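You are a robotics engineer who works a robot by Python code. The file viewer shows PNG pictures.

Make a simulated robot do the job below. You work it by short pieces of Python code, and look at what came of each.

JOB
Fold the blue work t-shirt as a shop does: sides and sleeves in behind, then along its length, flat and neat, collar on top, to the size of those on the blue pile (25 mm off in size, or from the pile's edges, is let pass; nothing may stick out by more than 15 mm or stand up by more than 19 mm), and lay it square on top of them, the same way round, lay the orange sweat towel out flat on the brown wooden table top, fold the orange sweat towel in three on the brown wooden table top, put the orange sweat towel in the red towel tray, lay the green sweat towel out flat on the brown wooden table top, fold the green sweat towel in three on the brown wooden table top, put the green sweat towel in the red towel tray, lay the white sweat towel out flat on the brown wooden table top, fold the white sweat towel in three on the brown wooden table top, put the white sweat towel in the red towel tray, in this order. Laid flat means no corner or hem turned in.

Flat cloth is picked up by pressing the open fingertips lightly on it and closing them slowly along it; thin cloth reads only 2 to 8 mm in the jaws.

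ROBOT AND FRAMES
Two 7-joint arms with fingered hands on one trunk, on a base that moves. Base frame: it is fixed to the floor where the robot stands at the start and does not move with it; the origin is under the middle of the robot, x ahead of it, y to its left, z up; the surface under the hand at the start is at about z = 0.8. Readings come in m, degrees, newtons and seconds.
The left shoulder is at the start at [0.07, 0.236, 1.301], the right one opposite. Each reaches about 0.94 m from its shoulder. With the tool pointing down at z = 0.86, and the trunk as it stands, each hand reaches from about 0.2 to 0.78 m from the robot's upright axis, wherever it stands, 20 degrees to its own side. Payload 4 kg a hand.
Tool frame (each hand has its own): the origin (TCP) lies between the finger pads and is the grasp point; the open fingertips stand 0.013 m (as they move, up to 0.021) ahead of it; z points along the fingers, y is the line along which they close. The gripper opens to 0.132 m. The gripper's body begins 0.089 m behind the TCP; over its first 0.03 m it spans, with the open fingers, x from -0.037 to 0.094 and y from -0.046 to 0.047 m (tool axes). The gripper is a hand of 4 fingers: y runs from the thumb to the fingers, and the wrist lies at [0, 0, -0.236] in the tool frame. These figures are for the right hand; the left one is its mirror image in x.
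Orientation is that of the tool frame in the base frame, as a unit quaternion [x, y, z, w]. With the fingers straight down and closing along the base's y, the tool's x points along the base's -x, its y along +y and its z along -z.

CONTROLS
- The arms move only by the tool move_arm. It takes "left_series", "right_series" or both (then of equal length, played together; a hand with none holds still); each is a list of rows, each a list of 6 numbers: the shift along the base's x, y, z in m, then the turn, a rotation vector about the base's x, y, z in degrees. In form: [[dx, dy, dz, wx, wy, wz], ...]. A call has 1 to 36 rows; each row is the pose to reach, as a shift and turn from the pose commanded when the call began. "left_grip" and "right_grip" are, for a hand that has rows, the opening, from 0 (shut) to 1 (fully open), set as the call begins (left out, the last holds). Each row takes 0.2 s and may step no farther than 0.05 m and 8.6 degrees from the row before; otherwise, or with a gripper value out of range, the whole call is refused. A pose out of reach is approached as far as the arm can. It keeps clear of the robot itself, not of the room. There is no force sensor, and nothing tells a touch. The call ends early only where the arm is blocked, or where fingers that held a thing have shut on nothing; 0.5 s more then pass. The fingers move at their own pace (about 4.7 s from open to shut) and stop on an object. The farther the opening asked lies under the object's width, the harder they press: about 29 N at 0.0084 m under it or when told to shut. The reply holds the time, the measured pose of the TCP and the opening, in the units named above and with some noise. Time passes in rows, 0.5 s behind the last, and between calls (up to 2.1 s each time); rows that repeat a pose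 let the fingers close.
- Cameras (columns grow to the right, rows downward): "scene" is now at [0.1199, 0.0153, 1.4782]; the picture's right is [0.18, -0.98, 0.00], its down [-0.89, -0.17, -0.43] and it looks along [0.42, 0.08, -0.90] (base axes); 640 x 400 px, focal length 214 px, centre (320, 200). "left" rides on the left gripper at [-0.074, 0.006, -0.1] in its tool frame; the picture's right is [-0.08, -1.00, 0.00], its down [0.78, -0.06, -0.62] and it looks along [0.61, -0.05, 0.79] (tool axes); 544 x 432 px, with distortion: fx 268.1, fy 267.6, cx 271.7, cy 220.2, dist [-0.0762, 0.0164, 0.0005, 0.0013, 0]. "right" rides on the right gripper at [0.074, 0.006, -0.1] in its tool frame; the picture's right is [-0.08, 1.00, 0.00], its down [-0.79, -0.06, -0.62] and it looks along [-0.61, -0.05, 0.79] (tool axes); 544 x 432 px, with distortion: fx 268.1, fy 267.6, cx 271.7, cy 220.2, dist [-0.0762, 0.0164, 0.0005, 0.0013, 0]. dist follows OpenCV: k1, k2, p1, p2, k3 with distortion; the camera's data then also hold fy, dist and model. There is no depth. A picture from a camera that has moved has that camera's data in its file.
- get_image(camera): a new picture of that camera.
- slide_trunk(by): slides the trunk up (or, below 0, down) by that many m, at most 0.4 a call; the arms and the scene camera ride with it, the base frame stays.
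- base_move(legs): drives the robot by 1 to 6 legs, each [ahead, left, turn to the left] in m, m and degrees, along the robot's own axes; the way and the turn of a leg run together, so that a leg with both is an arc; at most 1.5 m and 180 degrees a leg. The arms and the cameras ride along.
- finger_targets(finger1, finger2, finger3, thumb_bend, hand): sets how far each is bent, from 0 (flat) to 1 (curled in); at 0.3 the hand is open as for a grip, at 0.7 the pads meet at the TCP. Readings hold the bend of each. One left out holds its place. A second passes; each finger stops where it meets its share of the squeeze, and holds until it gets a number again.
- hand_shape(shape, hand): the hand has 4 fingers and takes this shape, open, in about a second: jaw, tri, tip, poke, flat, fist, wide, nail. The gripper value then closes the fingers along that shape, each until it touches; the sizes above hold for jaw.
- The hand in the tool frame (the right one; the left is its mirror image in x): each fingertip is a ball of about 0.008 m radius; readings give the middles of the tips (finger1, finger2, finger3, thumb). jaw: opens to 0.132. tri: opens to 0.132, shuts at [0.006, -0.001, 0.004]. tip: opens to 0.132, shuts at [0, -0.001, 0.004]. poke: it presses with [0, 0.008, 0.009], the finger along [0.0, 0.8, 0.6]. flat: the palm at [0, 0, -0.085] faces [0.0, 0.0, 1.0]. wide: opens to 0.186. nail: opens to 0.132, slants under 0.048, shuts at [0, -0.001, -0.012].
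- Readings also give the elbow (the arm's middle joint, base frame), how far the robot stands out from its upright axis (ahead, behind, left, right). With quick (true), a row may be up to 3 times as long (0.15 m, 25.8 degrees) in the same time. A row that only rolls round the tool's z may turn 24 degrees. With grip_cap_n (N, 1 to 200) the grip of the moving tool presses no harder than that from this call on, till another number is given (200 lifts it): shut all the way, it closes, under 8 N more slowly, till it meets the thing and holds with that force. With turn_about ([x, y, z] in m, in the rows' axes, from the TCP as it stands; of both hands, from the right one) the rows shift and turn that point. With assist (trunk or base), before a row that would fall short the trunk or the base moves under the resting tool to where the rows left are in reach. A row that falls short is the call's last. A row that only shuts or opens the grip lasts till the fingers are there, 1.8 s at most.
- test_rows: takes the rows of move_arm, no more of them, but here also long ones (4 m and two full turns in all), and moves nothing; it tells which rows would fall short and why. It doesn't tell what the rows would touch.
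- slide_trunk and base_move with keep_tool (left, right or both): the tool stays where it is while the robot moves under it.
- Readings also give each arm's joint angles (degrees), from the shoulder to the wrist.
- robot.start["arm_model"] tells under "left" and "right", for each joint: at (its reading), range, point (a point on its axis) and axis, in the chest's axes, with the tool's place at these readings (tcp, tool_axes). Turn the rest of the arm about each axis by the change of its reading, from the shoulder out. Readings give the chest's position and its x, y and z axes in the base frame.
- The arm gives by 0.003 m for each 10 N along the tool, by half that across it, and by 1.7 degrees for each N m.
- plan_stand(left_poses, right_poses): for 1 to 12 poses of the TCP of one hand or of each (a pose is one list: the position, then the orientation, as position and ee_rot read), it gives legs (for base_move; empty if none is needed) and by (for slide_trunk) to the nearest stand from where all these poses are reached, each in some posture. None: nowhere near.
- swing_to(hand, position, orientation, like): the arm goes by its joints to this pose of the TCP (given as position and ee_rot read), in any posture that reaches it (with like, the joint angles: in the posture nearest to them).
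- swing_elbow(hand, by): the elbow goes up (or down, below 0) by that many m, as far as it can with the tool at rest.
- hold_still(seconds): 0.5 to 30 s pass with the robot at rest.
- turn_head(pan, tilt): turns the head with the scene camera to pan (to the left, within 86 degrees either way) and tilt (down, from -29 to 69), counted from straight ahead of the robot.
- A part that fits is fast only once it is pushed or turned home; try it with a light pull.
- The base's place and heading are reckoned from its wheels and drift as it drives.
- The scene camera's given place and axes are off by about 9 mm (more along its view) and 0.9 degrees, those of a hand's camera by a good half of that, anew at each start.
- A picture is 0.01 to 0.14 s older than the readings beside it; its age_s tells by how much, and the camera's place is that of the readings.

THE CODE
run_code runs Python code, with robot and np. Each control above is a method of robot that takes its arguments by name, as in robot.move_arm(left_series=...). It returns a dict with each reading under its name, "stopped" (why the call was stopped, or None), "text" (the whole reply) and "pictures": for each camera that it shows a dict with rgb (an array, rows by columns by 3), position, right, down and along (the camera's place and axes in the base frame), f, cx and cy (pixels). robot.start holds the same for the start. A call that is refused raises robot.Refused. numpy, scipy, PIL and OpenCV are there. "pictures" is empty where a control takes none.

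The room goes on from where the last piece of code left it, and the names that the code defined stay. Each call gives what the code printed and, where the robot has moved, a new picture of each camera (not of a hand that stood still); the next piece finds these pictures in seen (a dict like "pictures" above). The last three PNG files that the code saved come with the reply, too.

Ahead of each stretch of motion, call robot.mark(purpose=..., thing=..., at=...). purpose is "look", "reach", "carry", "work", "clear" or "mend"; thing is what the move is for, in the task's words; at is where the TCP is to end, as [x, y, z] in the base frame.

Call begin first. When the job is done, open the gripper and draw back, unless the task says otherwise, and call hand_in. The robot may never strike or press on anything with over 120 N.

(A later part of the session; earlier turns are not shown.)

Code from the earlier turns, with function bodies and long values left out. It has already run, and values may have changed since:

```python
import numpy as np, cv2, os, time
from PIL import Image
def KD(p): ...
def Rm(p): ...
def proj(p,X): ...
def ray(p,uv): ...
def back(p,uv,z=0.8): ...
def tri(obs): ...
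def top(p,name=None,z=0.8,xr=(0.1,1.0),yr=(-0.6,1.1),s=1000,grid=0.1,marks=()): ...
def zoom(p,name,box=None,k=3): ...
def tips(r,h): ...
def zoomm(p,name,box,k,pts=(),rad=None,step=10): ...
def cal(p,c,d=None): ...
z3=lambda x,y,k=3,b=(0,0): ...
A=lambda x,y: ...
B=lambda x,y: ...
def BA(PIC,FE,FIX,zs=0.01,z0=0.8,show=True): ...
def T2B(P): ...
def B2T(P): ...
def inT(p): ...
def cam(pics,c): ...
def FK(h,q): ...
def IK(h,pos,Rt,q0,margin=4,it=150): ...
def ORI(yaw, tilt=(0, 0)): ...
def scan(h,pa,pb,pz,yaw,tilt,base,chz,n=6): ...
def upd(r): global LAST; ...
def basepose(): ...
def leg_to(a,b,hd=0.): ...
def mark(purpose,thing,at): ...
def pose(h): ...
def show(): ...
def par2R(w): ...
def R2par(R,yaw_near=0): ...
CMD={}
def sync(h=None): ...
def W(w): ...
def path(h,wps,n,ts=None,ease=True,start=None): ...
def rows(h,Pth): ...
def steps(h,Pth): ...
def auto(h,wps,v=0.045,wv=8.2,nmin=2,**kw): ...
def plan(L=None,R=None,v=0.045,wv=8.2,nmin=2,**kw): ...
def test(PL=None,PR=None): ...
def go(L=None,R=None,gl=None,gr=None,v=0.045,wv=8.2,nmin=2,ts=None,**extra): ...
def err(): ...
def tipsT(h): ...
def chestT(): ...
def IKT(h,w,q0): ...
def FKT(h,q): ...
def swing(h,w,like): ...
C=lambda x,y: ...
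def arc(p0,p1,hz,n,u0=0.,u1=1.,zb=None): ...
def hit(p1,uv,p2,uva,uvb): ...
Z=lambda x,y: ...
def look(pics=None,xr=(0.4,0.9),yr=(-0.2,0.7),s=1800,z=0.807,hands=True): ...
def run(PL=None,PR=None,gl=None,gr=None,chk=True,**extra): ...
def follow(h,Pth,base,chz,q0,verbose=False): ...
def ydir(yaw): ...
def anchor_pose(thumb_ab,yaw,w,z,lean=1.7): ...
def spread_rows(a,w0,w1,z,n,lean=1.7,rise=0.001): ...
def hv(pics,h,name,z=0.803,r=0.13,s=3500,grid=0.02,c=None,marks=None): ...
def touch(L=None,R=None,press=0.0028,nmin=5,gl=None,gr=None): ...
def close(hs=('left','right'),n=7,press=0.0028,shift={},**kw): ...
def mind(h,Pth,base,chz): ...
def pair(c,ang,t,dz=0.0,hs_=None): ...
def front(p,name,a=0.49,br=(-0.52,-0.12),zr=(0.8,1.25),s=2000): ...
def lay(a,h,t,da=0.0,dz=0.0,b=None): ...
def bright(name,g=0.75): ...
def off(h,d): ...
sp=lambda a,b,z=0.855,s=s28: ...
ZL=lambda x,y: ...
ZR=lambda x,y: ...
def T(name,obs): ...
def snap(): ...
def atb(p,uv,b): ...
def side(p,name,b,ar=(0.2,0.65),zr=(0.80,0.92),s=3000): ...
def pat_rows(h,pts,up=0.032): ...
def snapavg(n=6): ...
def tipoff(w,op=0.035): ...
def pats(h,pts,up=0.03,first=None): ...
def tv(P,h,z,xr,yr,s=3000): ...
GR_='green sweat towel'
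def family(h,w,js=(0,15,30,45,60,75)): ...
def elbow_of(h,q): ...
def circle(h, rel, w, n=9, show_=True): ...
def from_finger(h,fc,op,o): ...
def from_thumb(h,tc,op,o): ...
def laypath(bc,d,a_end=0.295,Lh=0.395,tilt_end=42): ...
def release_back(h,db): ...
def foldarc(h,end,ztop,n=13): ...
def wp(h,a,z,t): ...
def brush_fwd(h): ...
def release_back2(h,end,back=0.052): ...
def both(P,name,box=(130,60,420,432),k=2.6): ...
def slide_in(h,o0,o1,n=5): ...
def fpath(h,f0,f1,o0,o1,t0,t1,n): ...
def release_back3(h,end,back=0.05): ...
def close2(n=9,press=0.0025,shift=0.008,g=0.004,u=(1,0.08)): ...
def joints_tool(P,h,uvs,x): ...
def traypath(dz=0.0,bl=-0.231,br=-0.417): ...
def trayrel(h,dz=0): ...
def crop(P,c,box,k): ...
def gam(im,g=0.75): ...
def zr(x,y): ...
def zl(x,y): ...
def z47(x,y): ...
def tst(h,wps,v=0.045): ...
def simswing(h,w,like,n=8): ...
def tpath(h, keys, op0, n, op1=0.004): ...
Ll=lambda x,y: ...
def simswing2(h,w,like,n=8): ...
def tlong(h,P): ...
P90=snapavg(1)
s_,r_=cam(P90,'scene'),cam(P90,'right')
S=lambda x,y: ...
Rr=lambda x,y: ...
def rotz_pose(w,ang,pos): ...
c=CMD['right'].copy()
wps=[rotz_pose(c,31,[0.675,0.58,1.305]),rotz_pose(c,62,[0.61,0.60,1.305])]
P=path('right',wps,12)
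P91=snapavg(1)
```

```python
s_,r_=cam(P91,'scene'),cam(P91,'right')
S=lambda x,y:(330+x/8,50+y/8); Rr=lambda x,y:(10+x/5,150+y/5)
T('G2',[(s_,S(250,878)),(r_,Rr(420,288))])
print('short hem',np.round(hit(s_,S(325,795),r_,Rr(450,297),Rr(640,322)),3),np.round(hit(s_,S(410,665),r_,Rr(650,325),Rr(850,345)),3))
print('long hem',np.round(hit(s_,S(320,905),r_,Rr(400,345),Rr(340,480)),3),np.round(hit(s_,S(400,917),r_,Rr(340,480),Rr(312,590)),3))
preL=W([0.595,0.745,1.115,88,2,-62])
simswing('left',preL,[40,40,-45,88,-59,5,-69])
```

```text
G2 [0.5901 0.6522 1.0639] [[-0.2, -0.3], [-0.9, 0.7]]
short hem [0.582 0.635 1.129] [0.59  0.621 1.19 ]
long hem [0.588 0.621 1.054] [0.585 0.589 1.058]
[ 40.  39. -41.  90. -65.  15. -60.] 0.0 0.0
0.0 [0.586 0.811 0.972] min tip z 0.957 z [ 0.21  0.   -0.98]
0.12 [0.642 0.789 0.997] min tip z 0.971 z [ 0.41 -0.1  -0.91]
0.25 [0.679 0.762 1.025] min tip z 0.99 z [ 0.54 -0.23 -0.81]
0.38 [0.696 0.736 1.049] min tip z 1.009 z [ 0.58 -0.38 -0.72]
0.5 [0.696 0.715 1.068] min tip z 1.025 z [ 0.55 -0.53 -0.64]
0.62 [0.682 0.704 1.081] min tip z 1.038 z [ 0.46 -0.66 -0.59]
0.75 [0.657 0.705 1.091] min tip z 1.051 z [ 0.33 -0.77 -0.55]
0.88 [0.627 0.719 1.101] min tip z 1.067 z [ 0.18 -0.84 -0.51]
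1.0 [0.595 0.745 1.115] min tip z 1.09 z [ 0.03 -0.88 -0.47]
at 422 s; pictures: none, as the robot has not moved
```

```python
preL=W([0.592,0.755,1.115,88,2,-65])
mark('reach',GR_,[0.588,0.635,1.082])
swing('left',preL,[40,42,-45,90,-62,17,-60]); show()
snap()
P92=snapavg(2)
Image.fromarray(gam(crop(P92,'scene',(290,70,430,210),7),0.6)).save('s.png')
Image.fromarray(gam(crop(P92,'left',(0,0,544,432),2),0.6)).save('l.png')
Image.fromarray(crop(P92,'right',(0,100,260,360),4)).save('r.png')
```

```text
left [0.5919 0.7554 1.1154] y [-1.   -0.   -0.06] z [ 0.03 -0.91 -0.42] w 0.0784 jaw [39.3, 42.4, -43.4, 91.5, -60.3, 19.7, -60.0] elb [0.32 1.16 1.25]
right [0.6097 0.6007 1.3054] y [0.6  0.05 0.8 ] z [ 0.43  0.82 -0.38] w 0.0 jaw [77.6, 69.5, -79.1, 121.4, -24.8, 9.1, 111.9] elb [0.25 0.16 1.42]
base [ 0.0457  0.7049 -1.0428] chest 1.4477 t 425.9
at 432 s; pictures: scene, left, s.png, l.png, r.png
```

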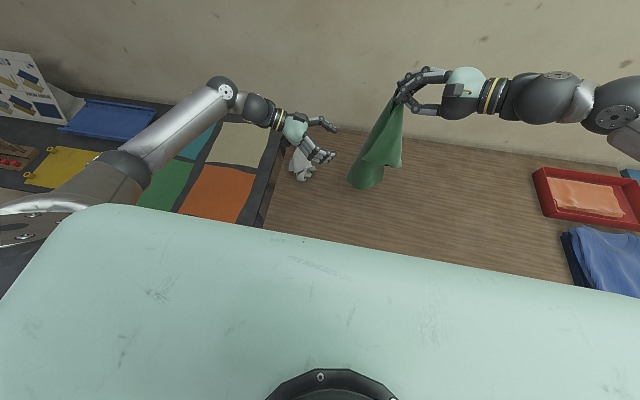

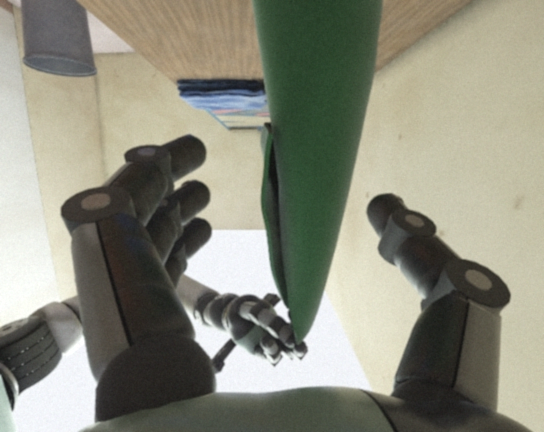

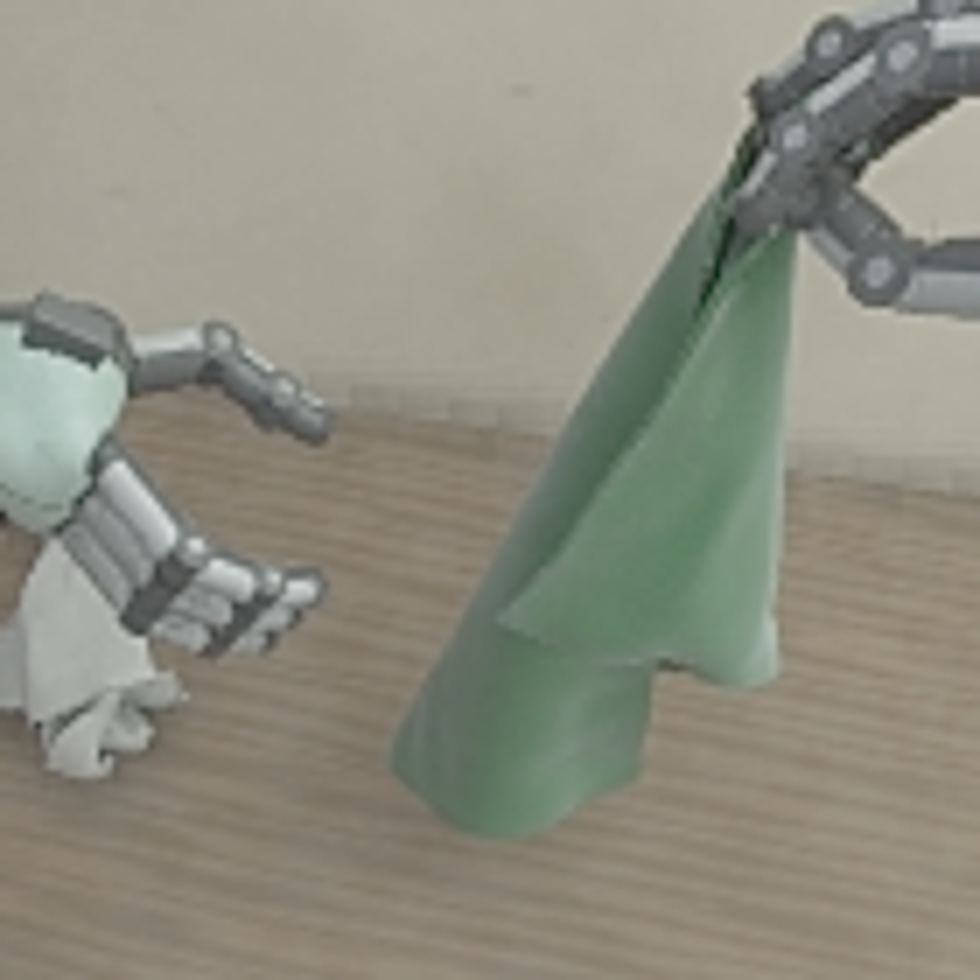

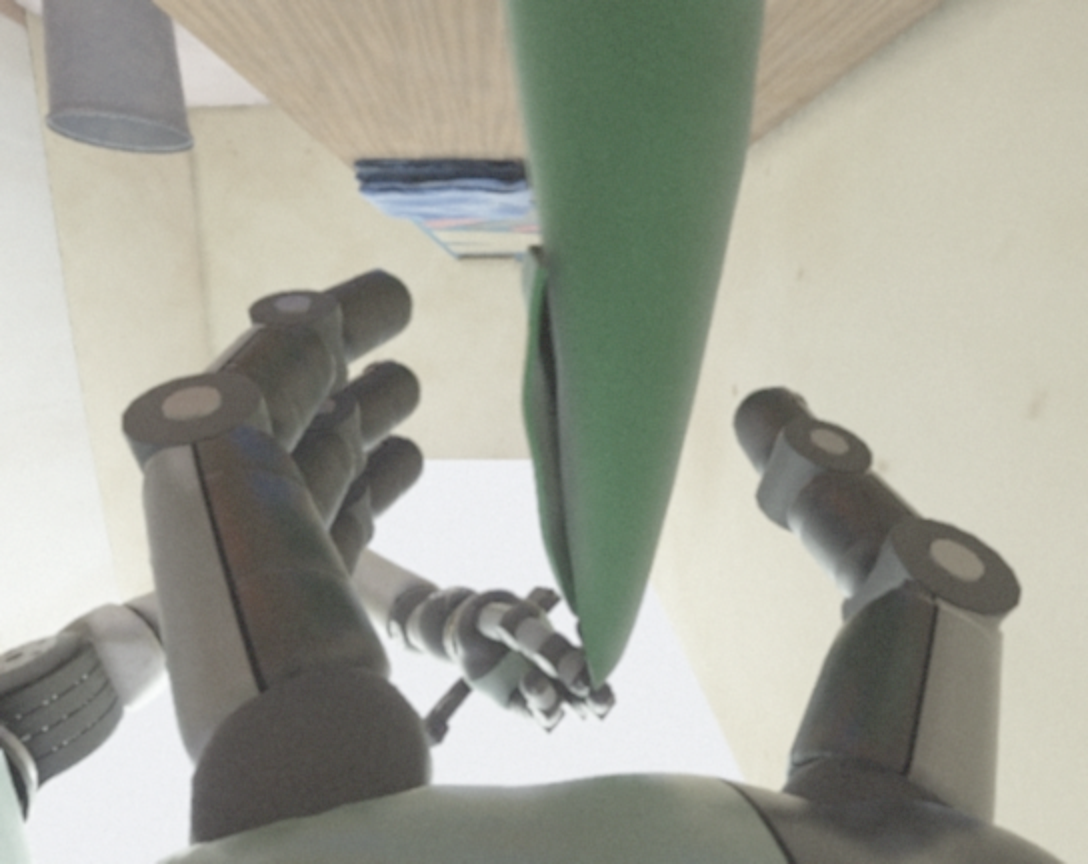

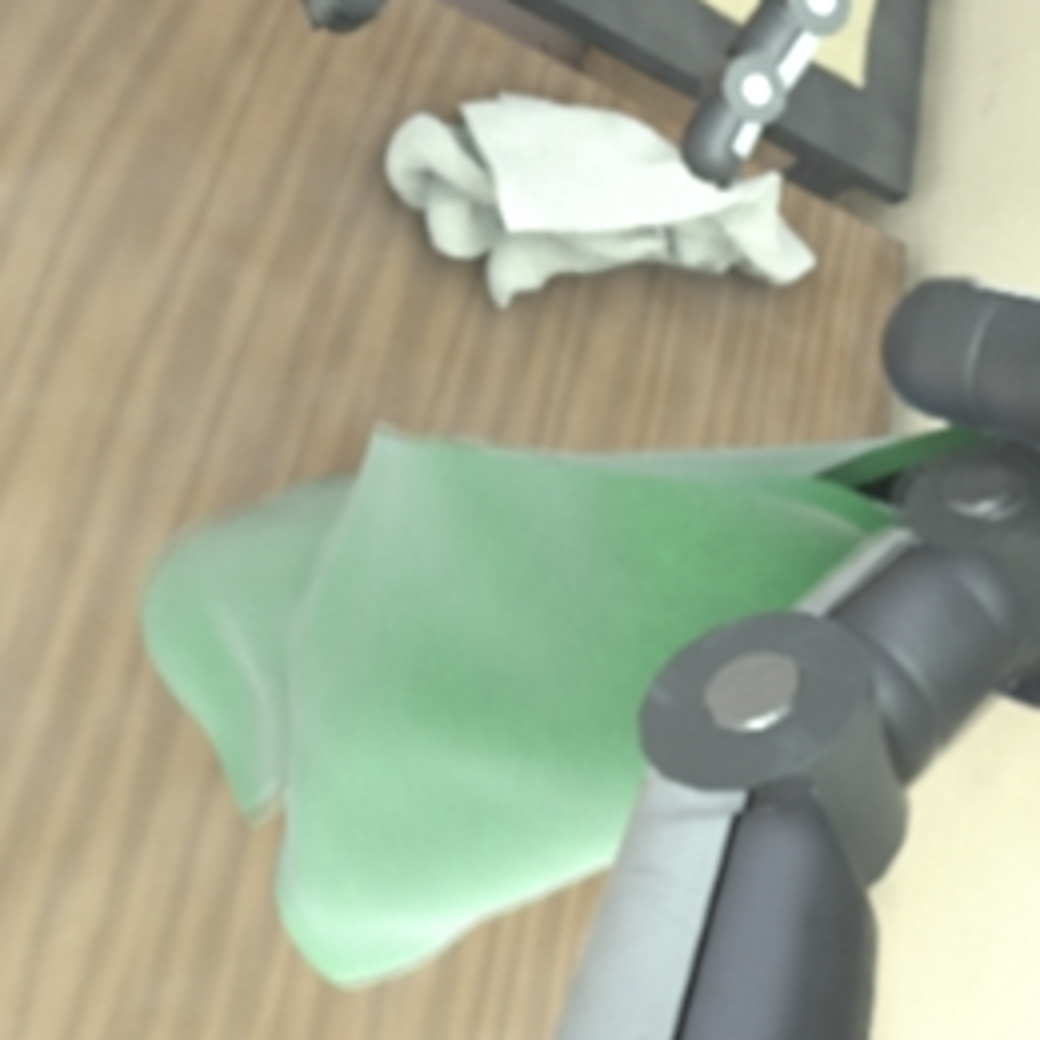

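```python
P93=snapavg(3)
Image.fromarray(gam(crop(P93,'left',(230,90,350,290),7),0.5)).save('l.png')
Image.fromarray(gam(crop(P93,'scene',(340,120,400,195),14),0.6)).save('s.png')
Image.fromarray(crop(P93,'right',(50,185,200,290),8)).save('r.png')
l_=cam(P93,'left'); print(np.round(l_['position'],3))
for X in([0.5901,0.6522,1.0639],[0.582,0.635,1.129],[0.588,0.621,1.054],[0.585,0.589,1.058]): print(X,np.round((proj(l_,X)[0]-[230,90])*7))
```

```text
[0.579 0.884 1.092]
[0.5901, 0.6522, 1.0639] [321. 231.]
[0.582, 0.635, 1.129] [245. 754.]
[0.588, 0.621, 1.054] [294. 183.]
[0.585, 0.589, 1.058] [266. 242.]
at 439 s; pictures: l.png, s.png, r.png
```

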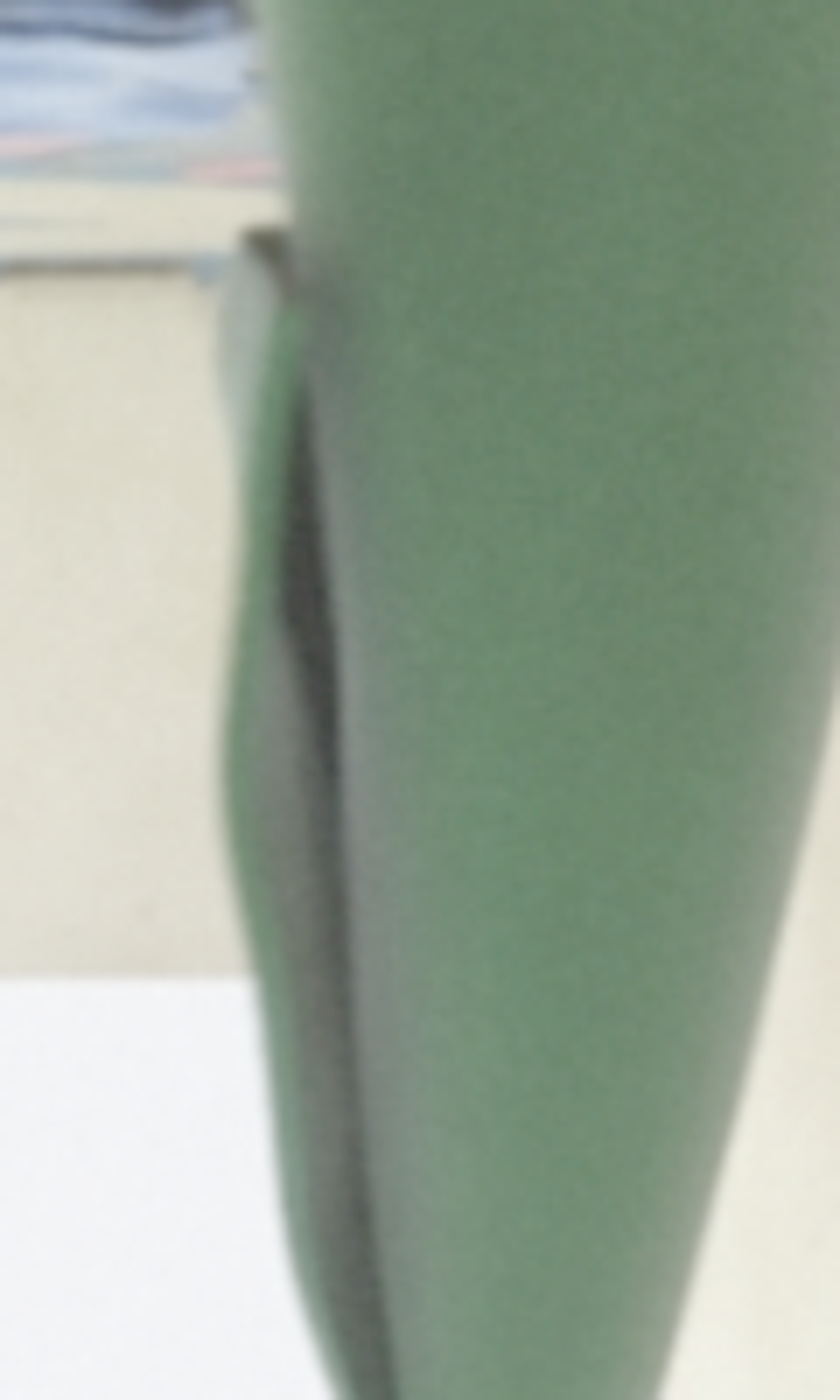

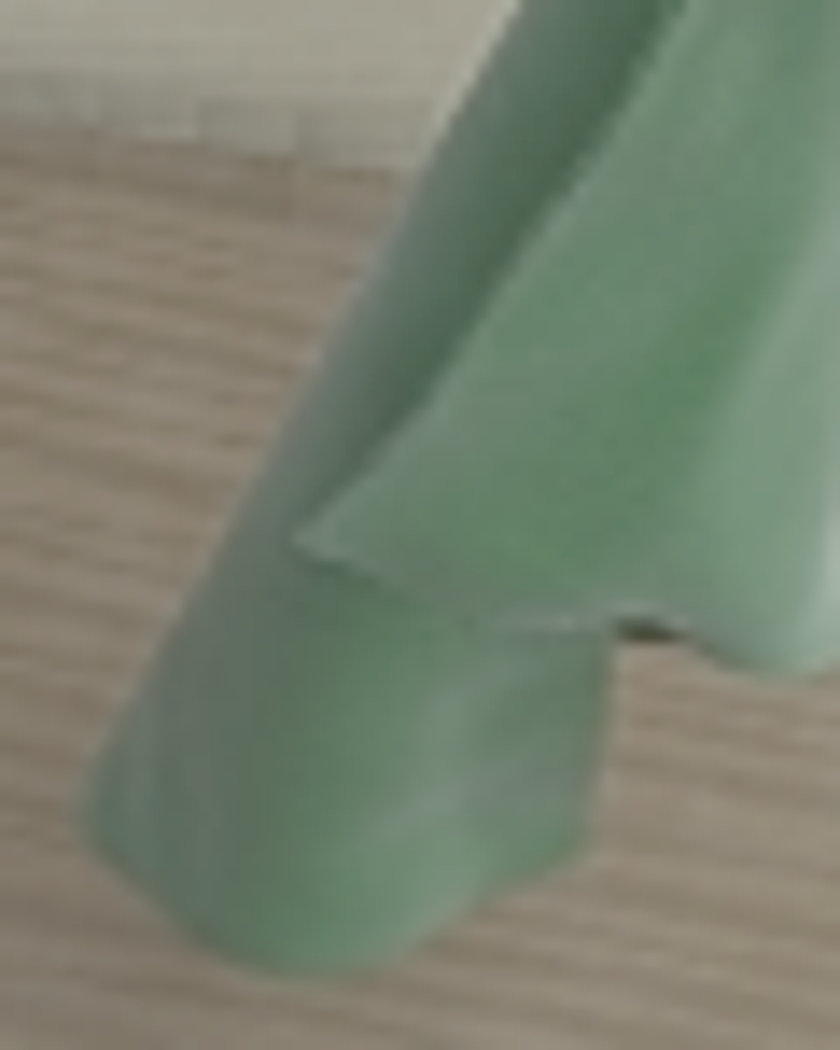

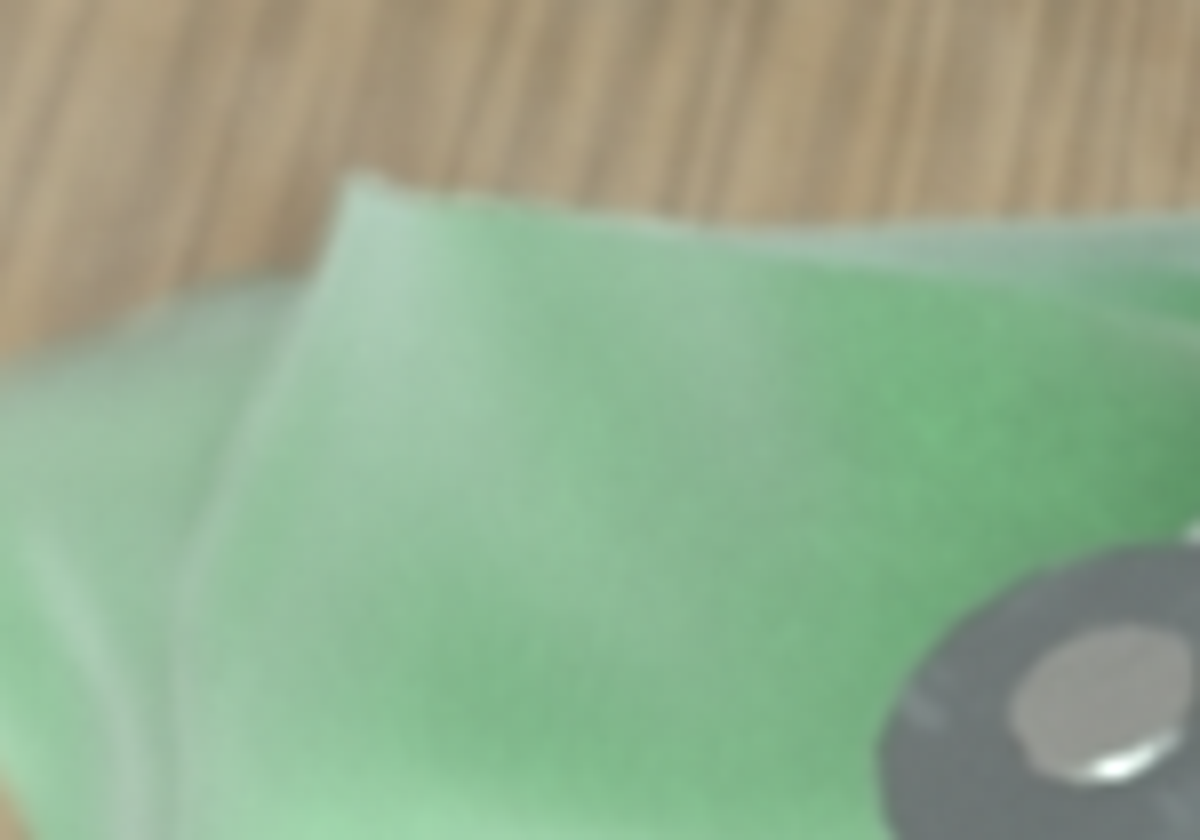

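```python
s_,r_=cam(P93,'scene'),cam(P93,'right')
Ll=lambda x,y:(230+x/7,90+y/7); S=lambda x,y:(340+x/14,120+y/14); Rr=lambda x,y:(50+x/8,185+y/8)
T('corner l+s',[(l_,Ll(293,305)),(s_,S(295,542))]); T('corner l+r',[(l_,Ll(293,305)),(r_,Rr(348,172))])
for uv in((272,420),(257,520),(245,650),(238,760)):
    print('hem',np.round(hit(l_,Ll(*uv),s_,S(295,542),S(480,330)),4),np.round(hit(l_,Ll(*uv),r_,Rr(380,185),Rr(900,265)),4))
def atb(p,uv,b):
    d=ray(p,[uv])[0]; return p['position']+d*(b-p['position'][1])/d[1]
for uv in((310,420),(325,520),(335,650),(342,760)): print('cone near',np.round(atb(l_,Ll(*uv),0.622),4))
print('cone far',np.round(atb(l_,Ll(840,620),0.625),4))
print('cone left (scene)',np.round(hit(l_,Ll(570,520),s_,S(200,570),S(400,215)),4))
print(np.round(tipsT('left'),4),(proj(l_,tipsT('left'))))
```

```text
corner l+s [0.5868 0.6543 1.0725] [[-0.1, -0.1], [0.0, -0.0]]
corner l+r [0.5875 0.6524 1.0726] [[0.7, 0.2], [-0.6, -0.1]]
hem [0.5847 0.6514 1.0858] [0.5848 0.6477 1.0857]
hem [0.583  0.6486 1.0978] [0.5831 0.6444 1.0979]
hem [0.5818 0.6443 1.1143] [0.5818 0.64   1.1147]
hem [0.581  0.6403 1.129 ] [0.5811 0.6361 1.1296]
cone near [0.5906 0.622  1.085 ]
cone near [0.5928 0.622  1.0984]
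cone near [0.5946 0.622  1.1162]
cone near [0.5958 0.622  1.1317]
cone far [0.6647 0.625  1.1108]
cone left (scene) [0.6205 0.6556 1.0971]
[[0.5449 0.7602 1.0903]
 [0.5457 0.7502 1.1098]
 [0.5433 0.7409 1.132 ]
 [0.6413 0.7536 1.1163]] [[186.33844369 153.11819006]
 [195.23650323 193.32591768]
 [196.94330378 231.16802888]
 [384.89996936 208.77354886]]
at 439 s; pictures: none, as the robot has not moved
```

```python
oL=[100,13.5,-63.6]
w1=from_thumb('left',(0.598,0.670,1.110),0.04,oL)
go([w1],None,gl=0.04,v=0.02,nmin=7); err(); print(np.round(tipsT('left'),4))
P94=snapavg(2)
Image.fromarray(gam(crop(P94,'left',(150,60,450,380),4),0.55)).save('l.png')
Image.fromarray(gam(crop(P94,'scene',(320,110,410,195),11),0.6)).save('s.png')
Image.fromarray(crop(P94,'right',(30,140,200,290),7)).save('r.png')
```

```text
left meas-cmd mm [-0.2  0.1 -0.8] deg [ 0.1 -0.1  0.1] w 0.0395 bend [0.58, 0.58, 0.58, 0.58]
right meas-cmd mm [-0.4  0.3  0.3] deg [-0.1  0.3 -0.1] w 0.0 bend [0.8, 0.64, 0.79, 0.91]
[[0.5397 0.6671 1.0866]
 [0.5428 0.6581 1.1066]
 [0.5422 0.6479 1.128 ]
 [0.597  0.6715 1.1103]]
at 445 s; pictures: scene, left, l.png, s.png, r.png
```

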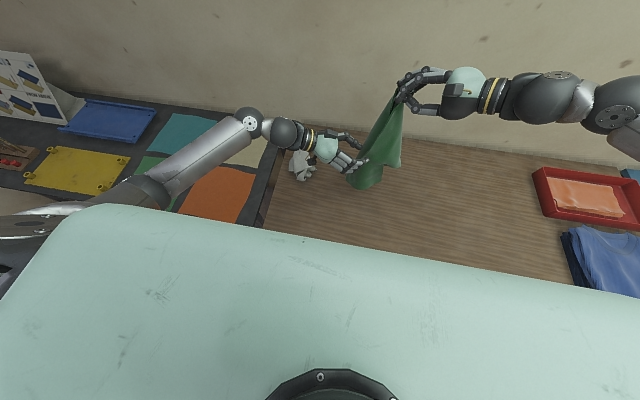

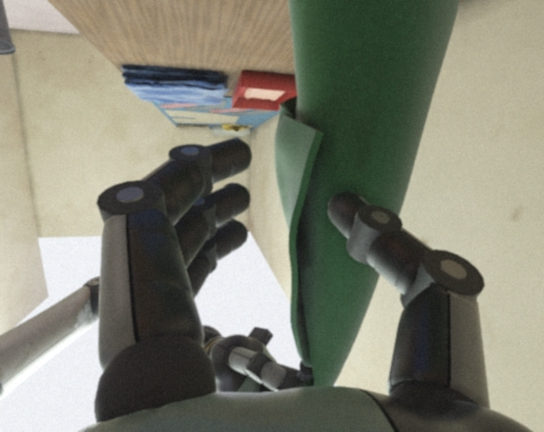

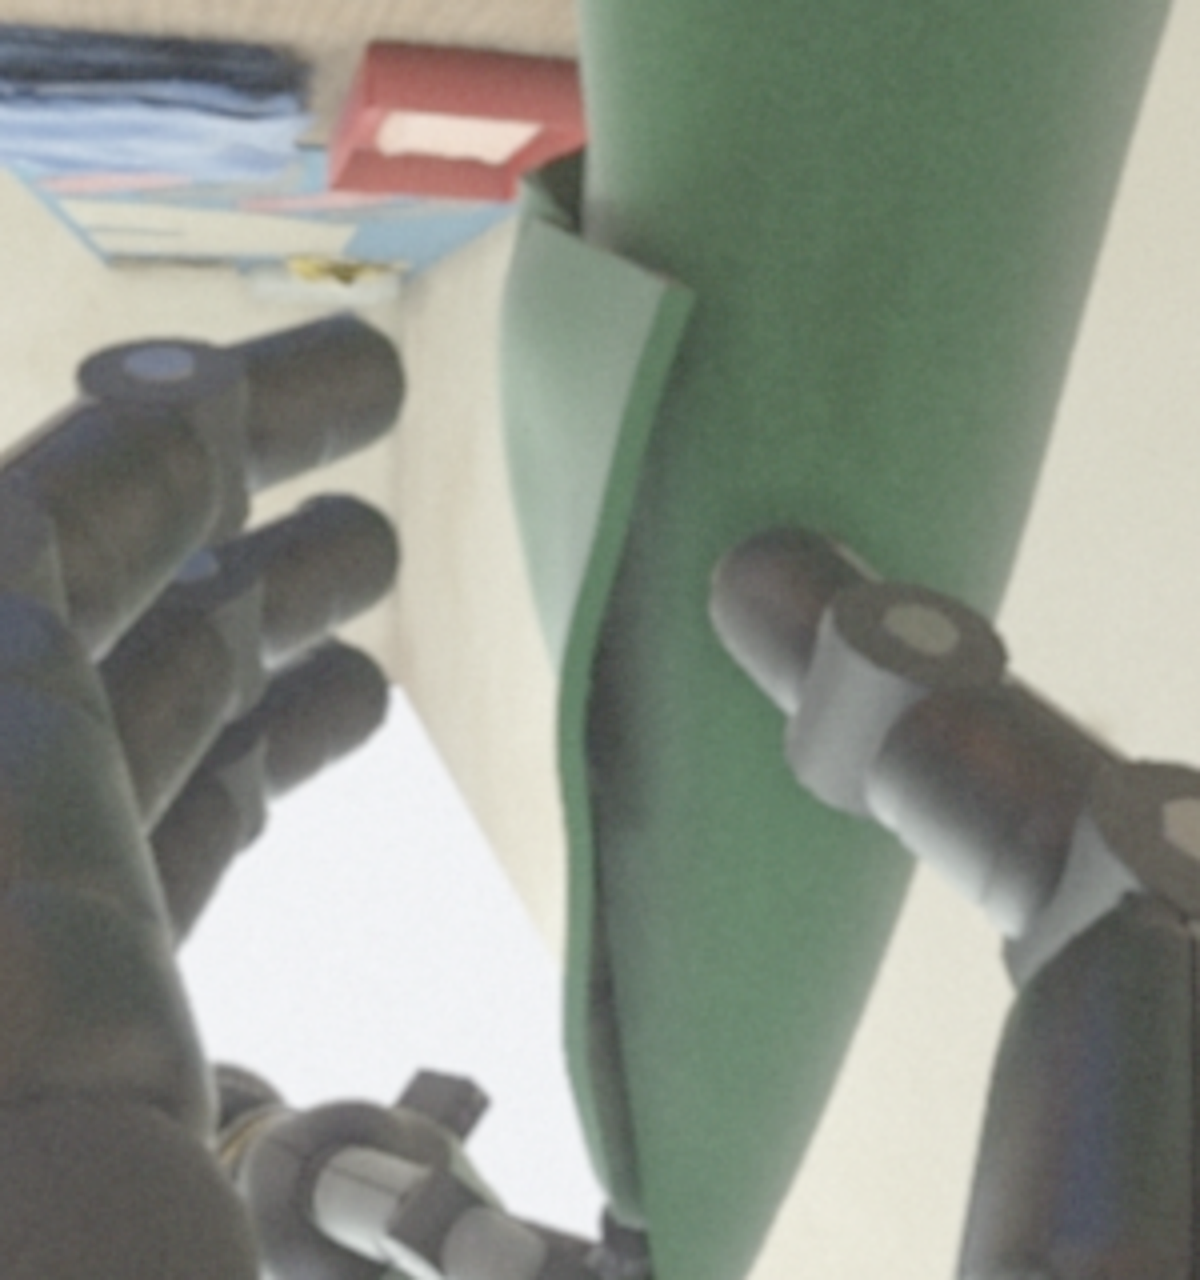

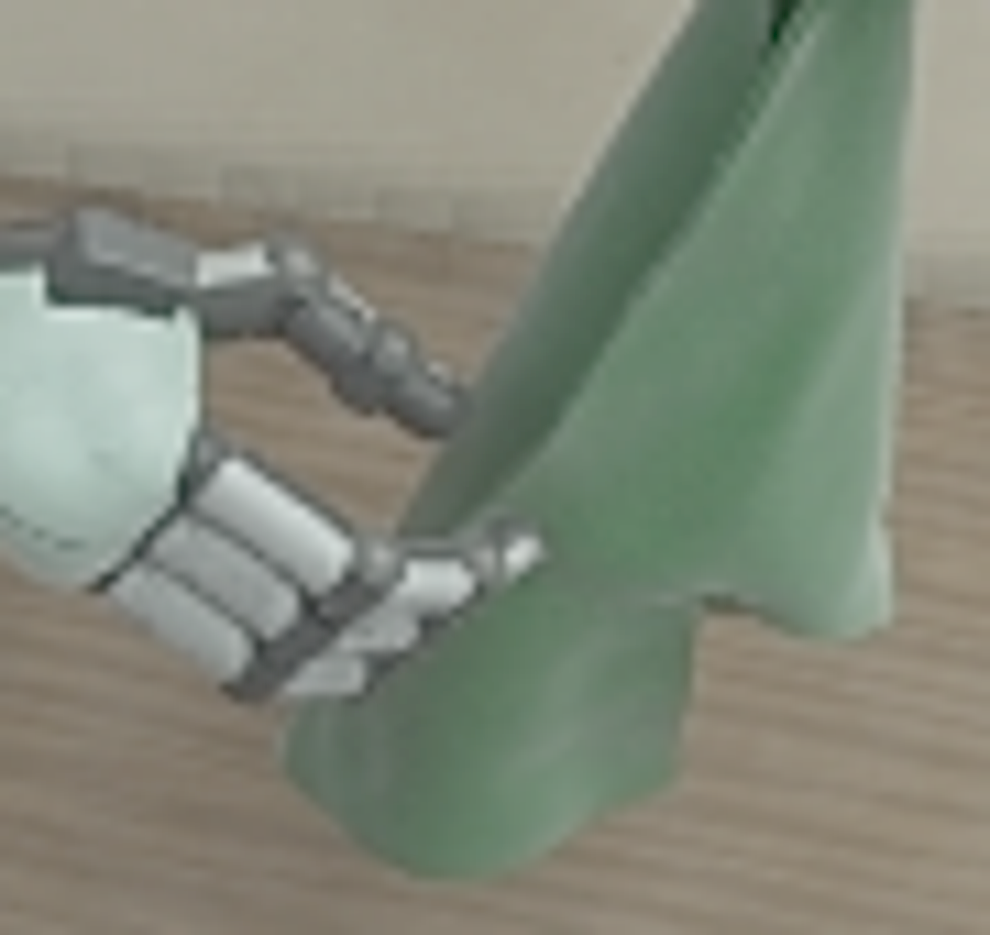

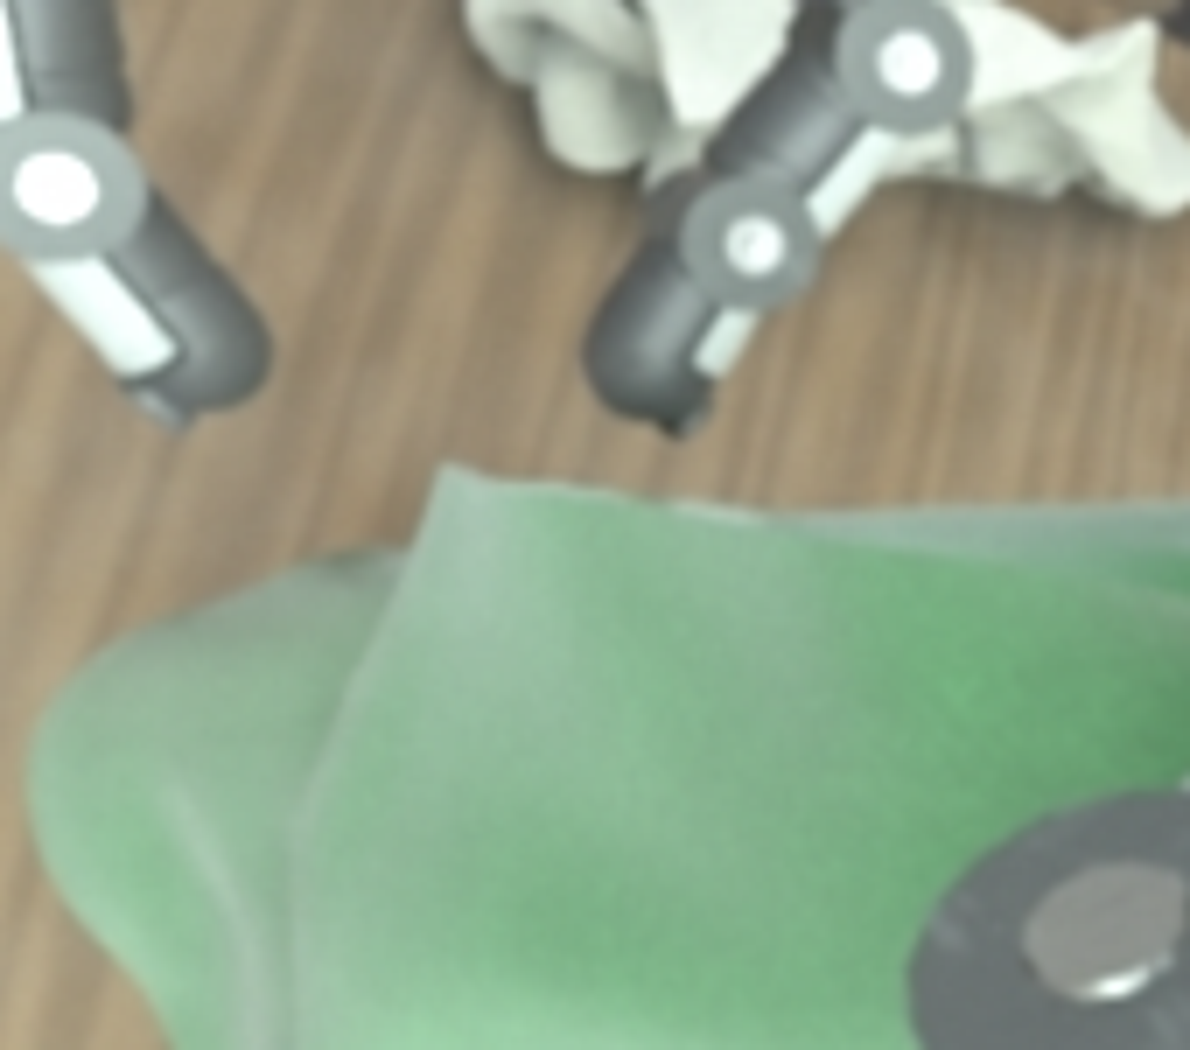

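```python
l2=cam(P94,'left')
T('corner',[(l_,Ll(293,305)),(l2,(319.5,131.25))])
for uv in((640,420),(612,520),(585,620)): print(np.round(hit(l2,(150+uv[0]/4,60+uv[1]/4),s_,S(295,542),S(480,330)),4))
ws=[from_thumb('left',t,0.04,oL) for t in((0.595,0.650,1.104),(0.586,0.634,1.098),(0.574,0.622,1.091))]
go(ws,None,v=0.009,nmin=7); print(np.round(tipsT('left'),4))
P95=snapavg(2)
Image.fromarray(gam(crop(P95,'left',(150,60,450,380),4),0.55)).save('l.png')
Image.fromarray(crop(P95,'right',(30,140,200,320),6)).save('r.png')
```

```text
corner [0.5869 0.6522 1.0722] [[-0.0, -0.3], [-0.0, 0.5]]
[0.5834 0.6509 1.0899]
[0.5814 0.6476 1.104 ]
[0.5796 0.644  1.1193]
[[0.5162 0.6191 1.0677]
 [0.5193 0.6102 1.0878]
 [0.5189 0.6    1.1091]
 [0.5736 0.6237 1.0914]]
at 451 s; pictures: scene, left, l.png, r.png
```

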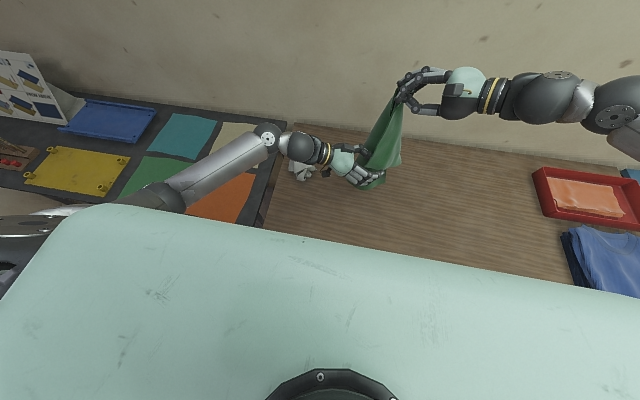

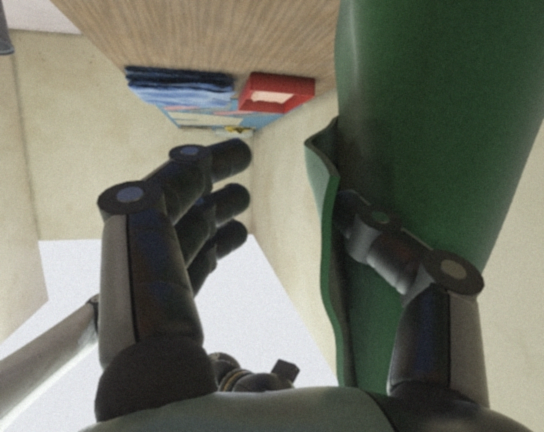

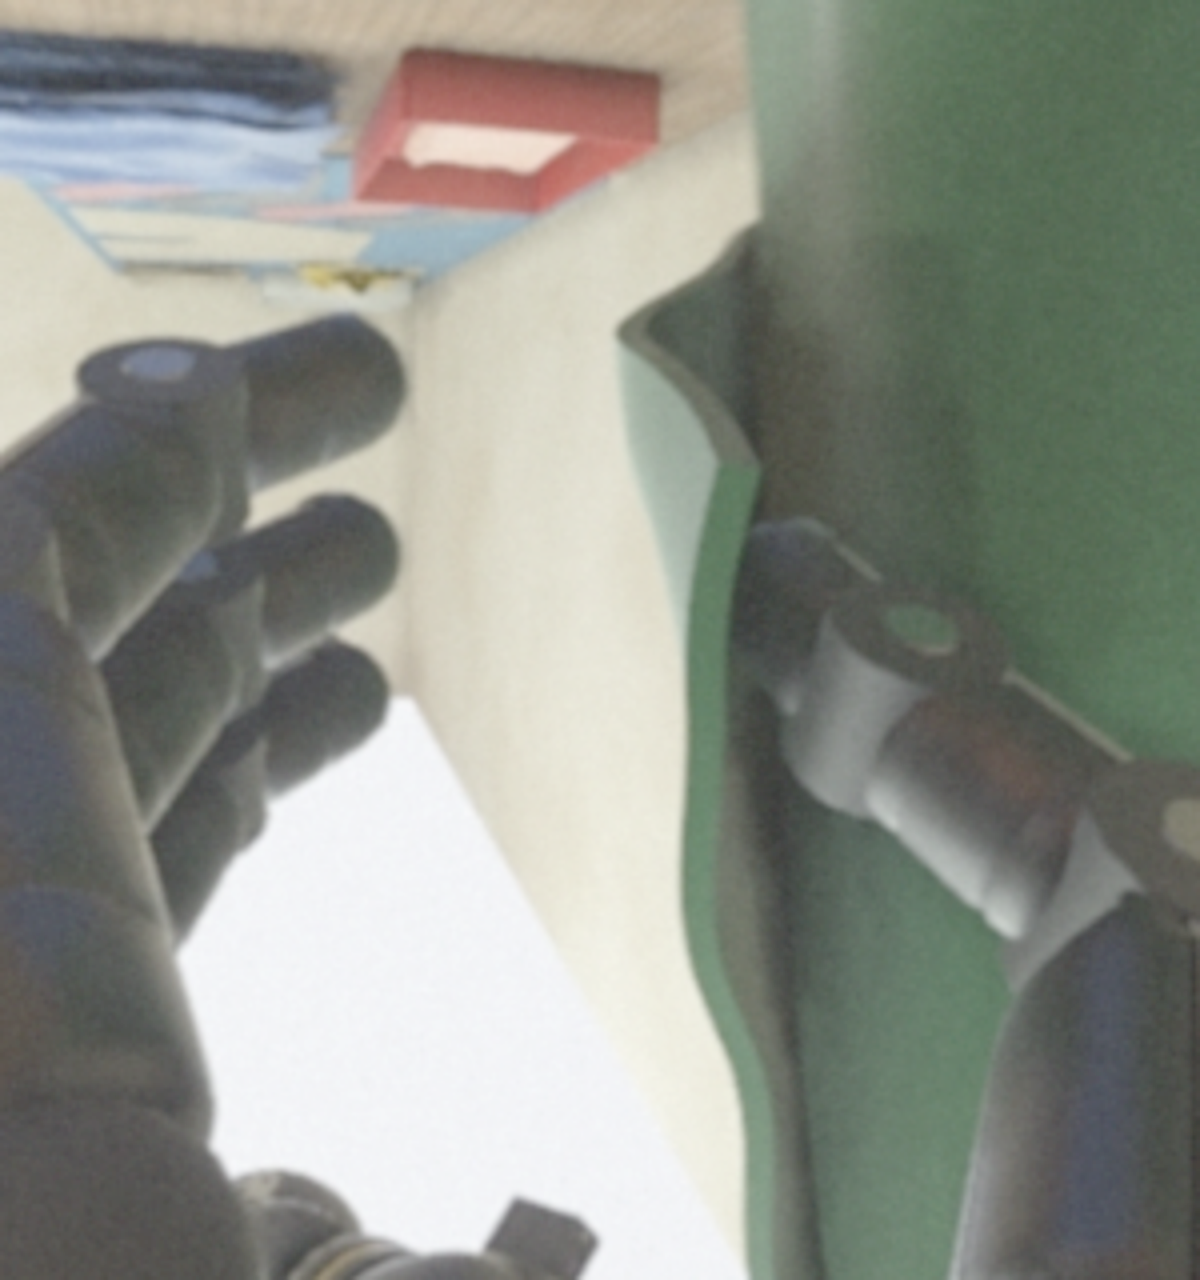

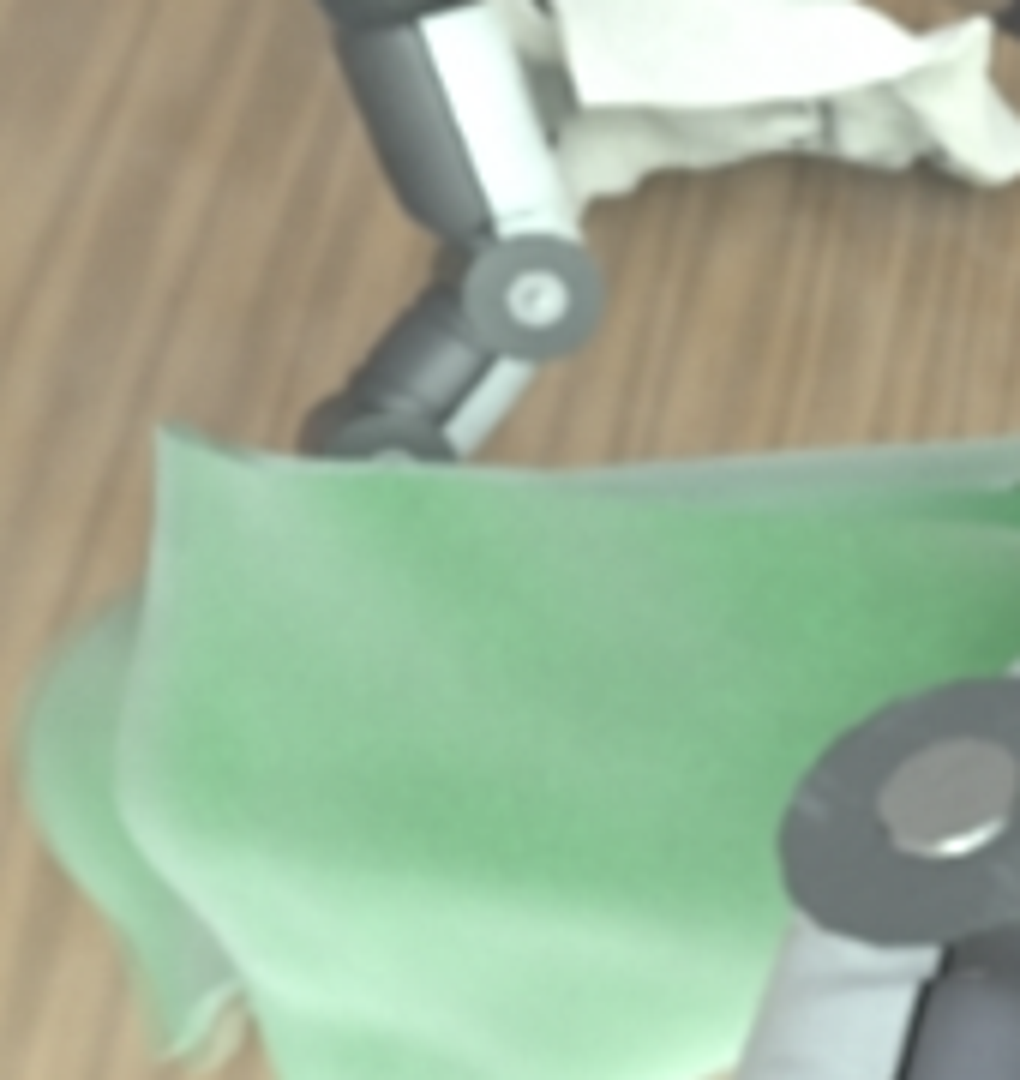

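```python
X,_=tri([(cam(P95,'left'),(334.5,175.5)),(cam(P95,'right'),(56.7,210.8))]); p,R=pose('left')
print(np.round(X,4),np.round(R.inv().apply(X-p),4))
PL=tpath('left',[(0,(0.574,0.622,1.091),oL),(7,(0.571,0.622,1.093),oL)],0.04,9)
run(PL,None,gl=0); err(); print(np.round(tipsT('left'),4))
P96=snapavg(2)
Image.fromarray(gam(crop(P96,'left',(150,60,450,380),4),0.55)).save('l.png')
Image.fromarray(gam(crop(P96,'scene',(330,60,440,200),8),0.6)).save('s.png')
```

```text
[0.5572 0.6383 1.0747] [-0.0218 -0.0158 -0.0068]
left meas-cmd mm [ 0.4 -0.3 -0.5] deg [ 0.1 -0.   0.3] w 0.0 bend [0.71, 0.7, 0.72, 0.69]
right meas-cmd mm [-0.6 -0.   0.1] deg [-0.1  0.3 -0.1] w 0.0 bend [0.8, 0.64, 0.79, 0.91]
[[0.5539 0.6268 1.0705]
 [0.5545 0.6151 1.0901]
 [0.5606 0.6082 1.112 ]
 [0.5738 0.621  1.0932]]
at 457 s; pictures: scene, left, l.png, s.png
```

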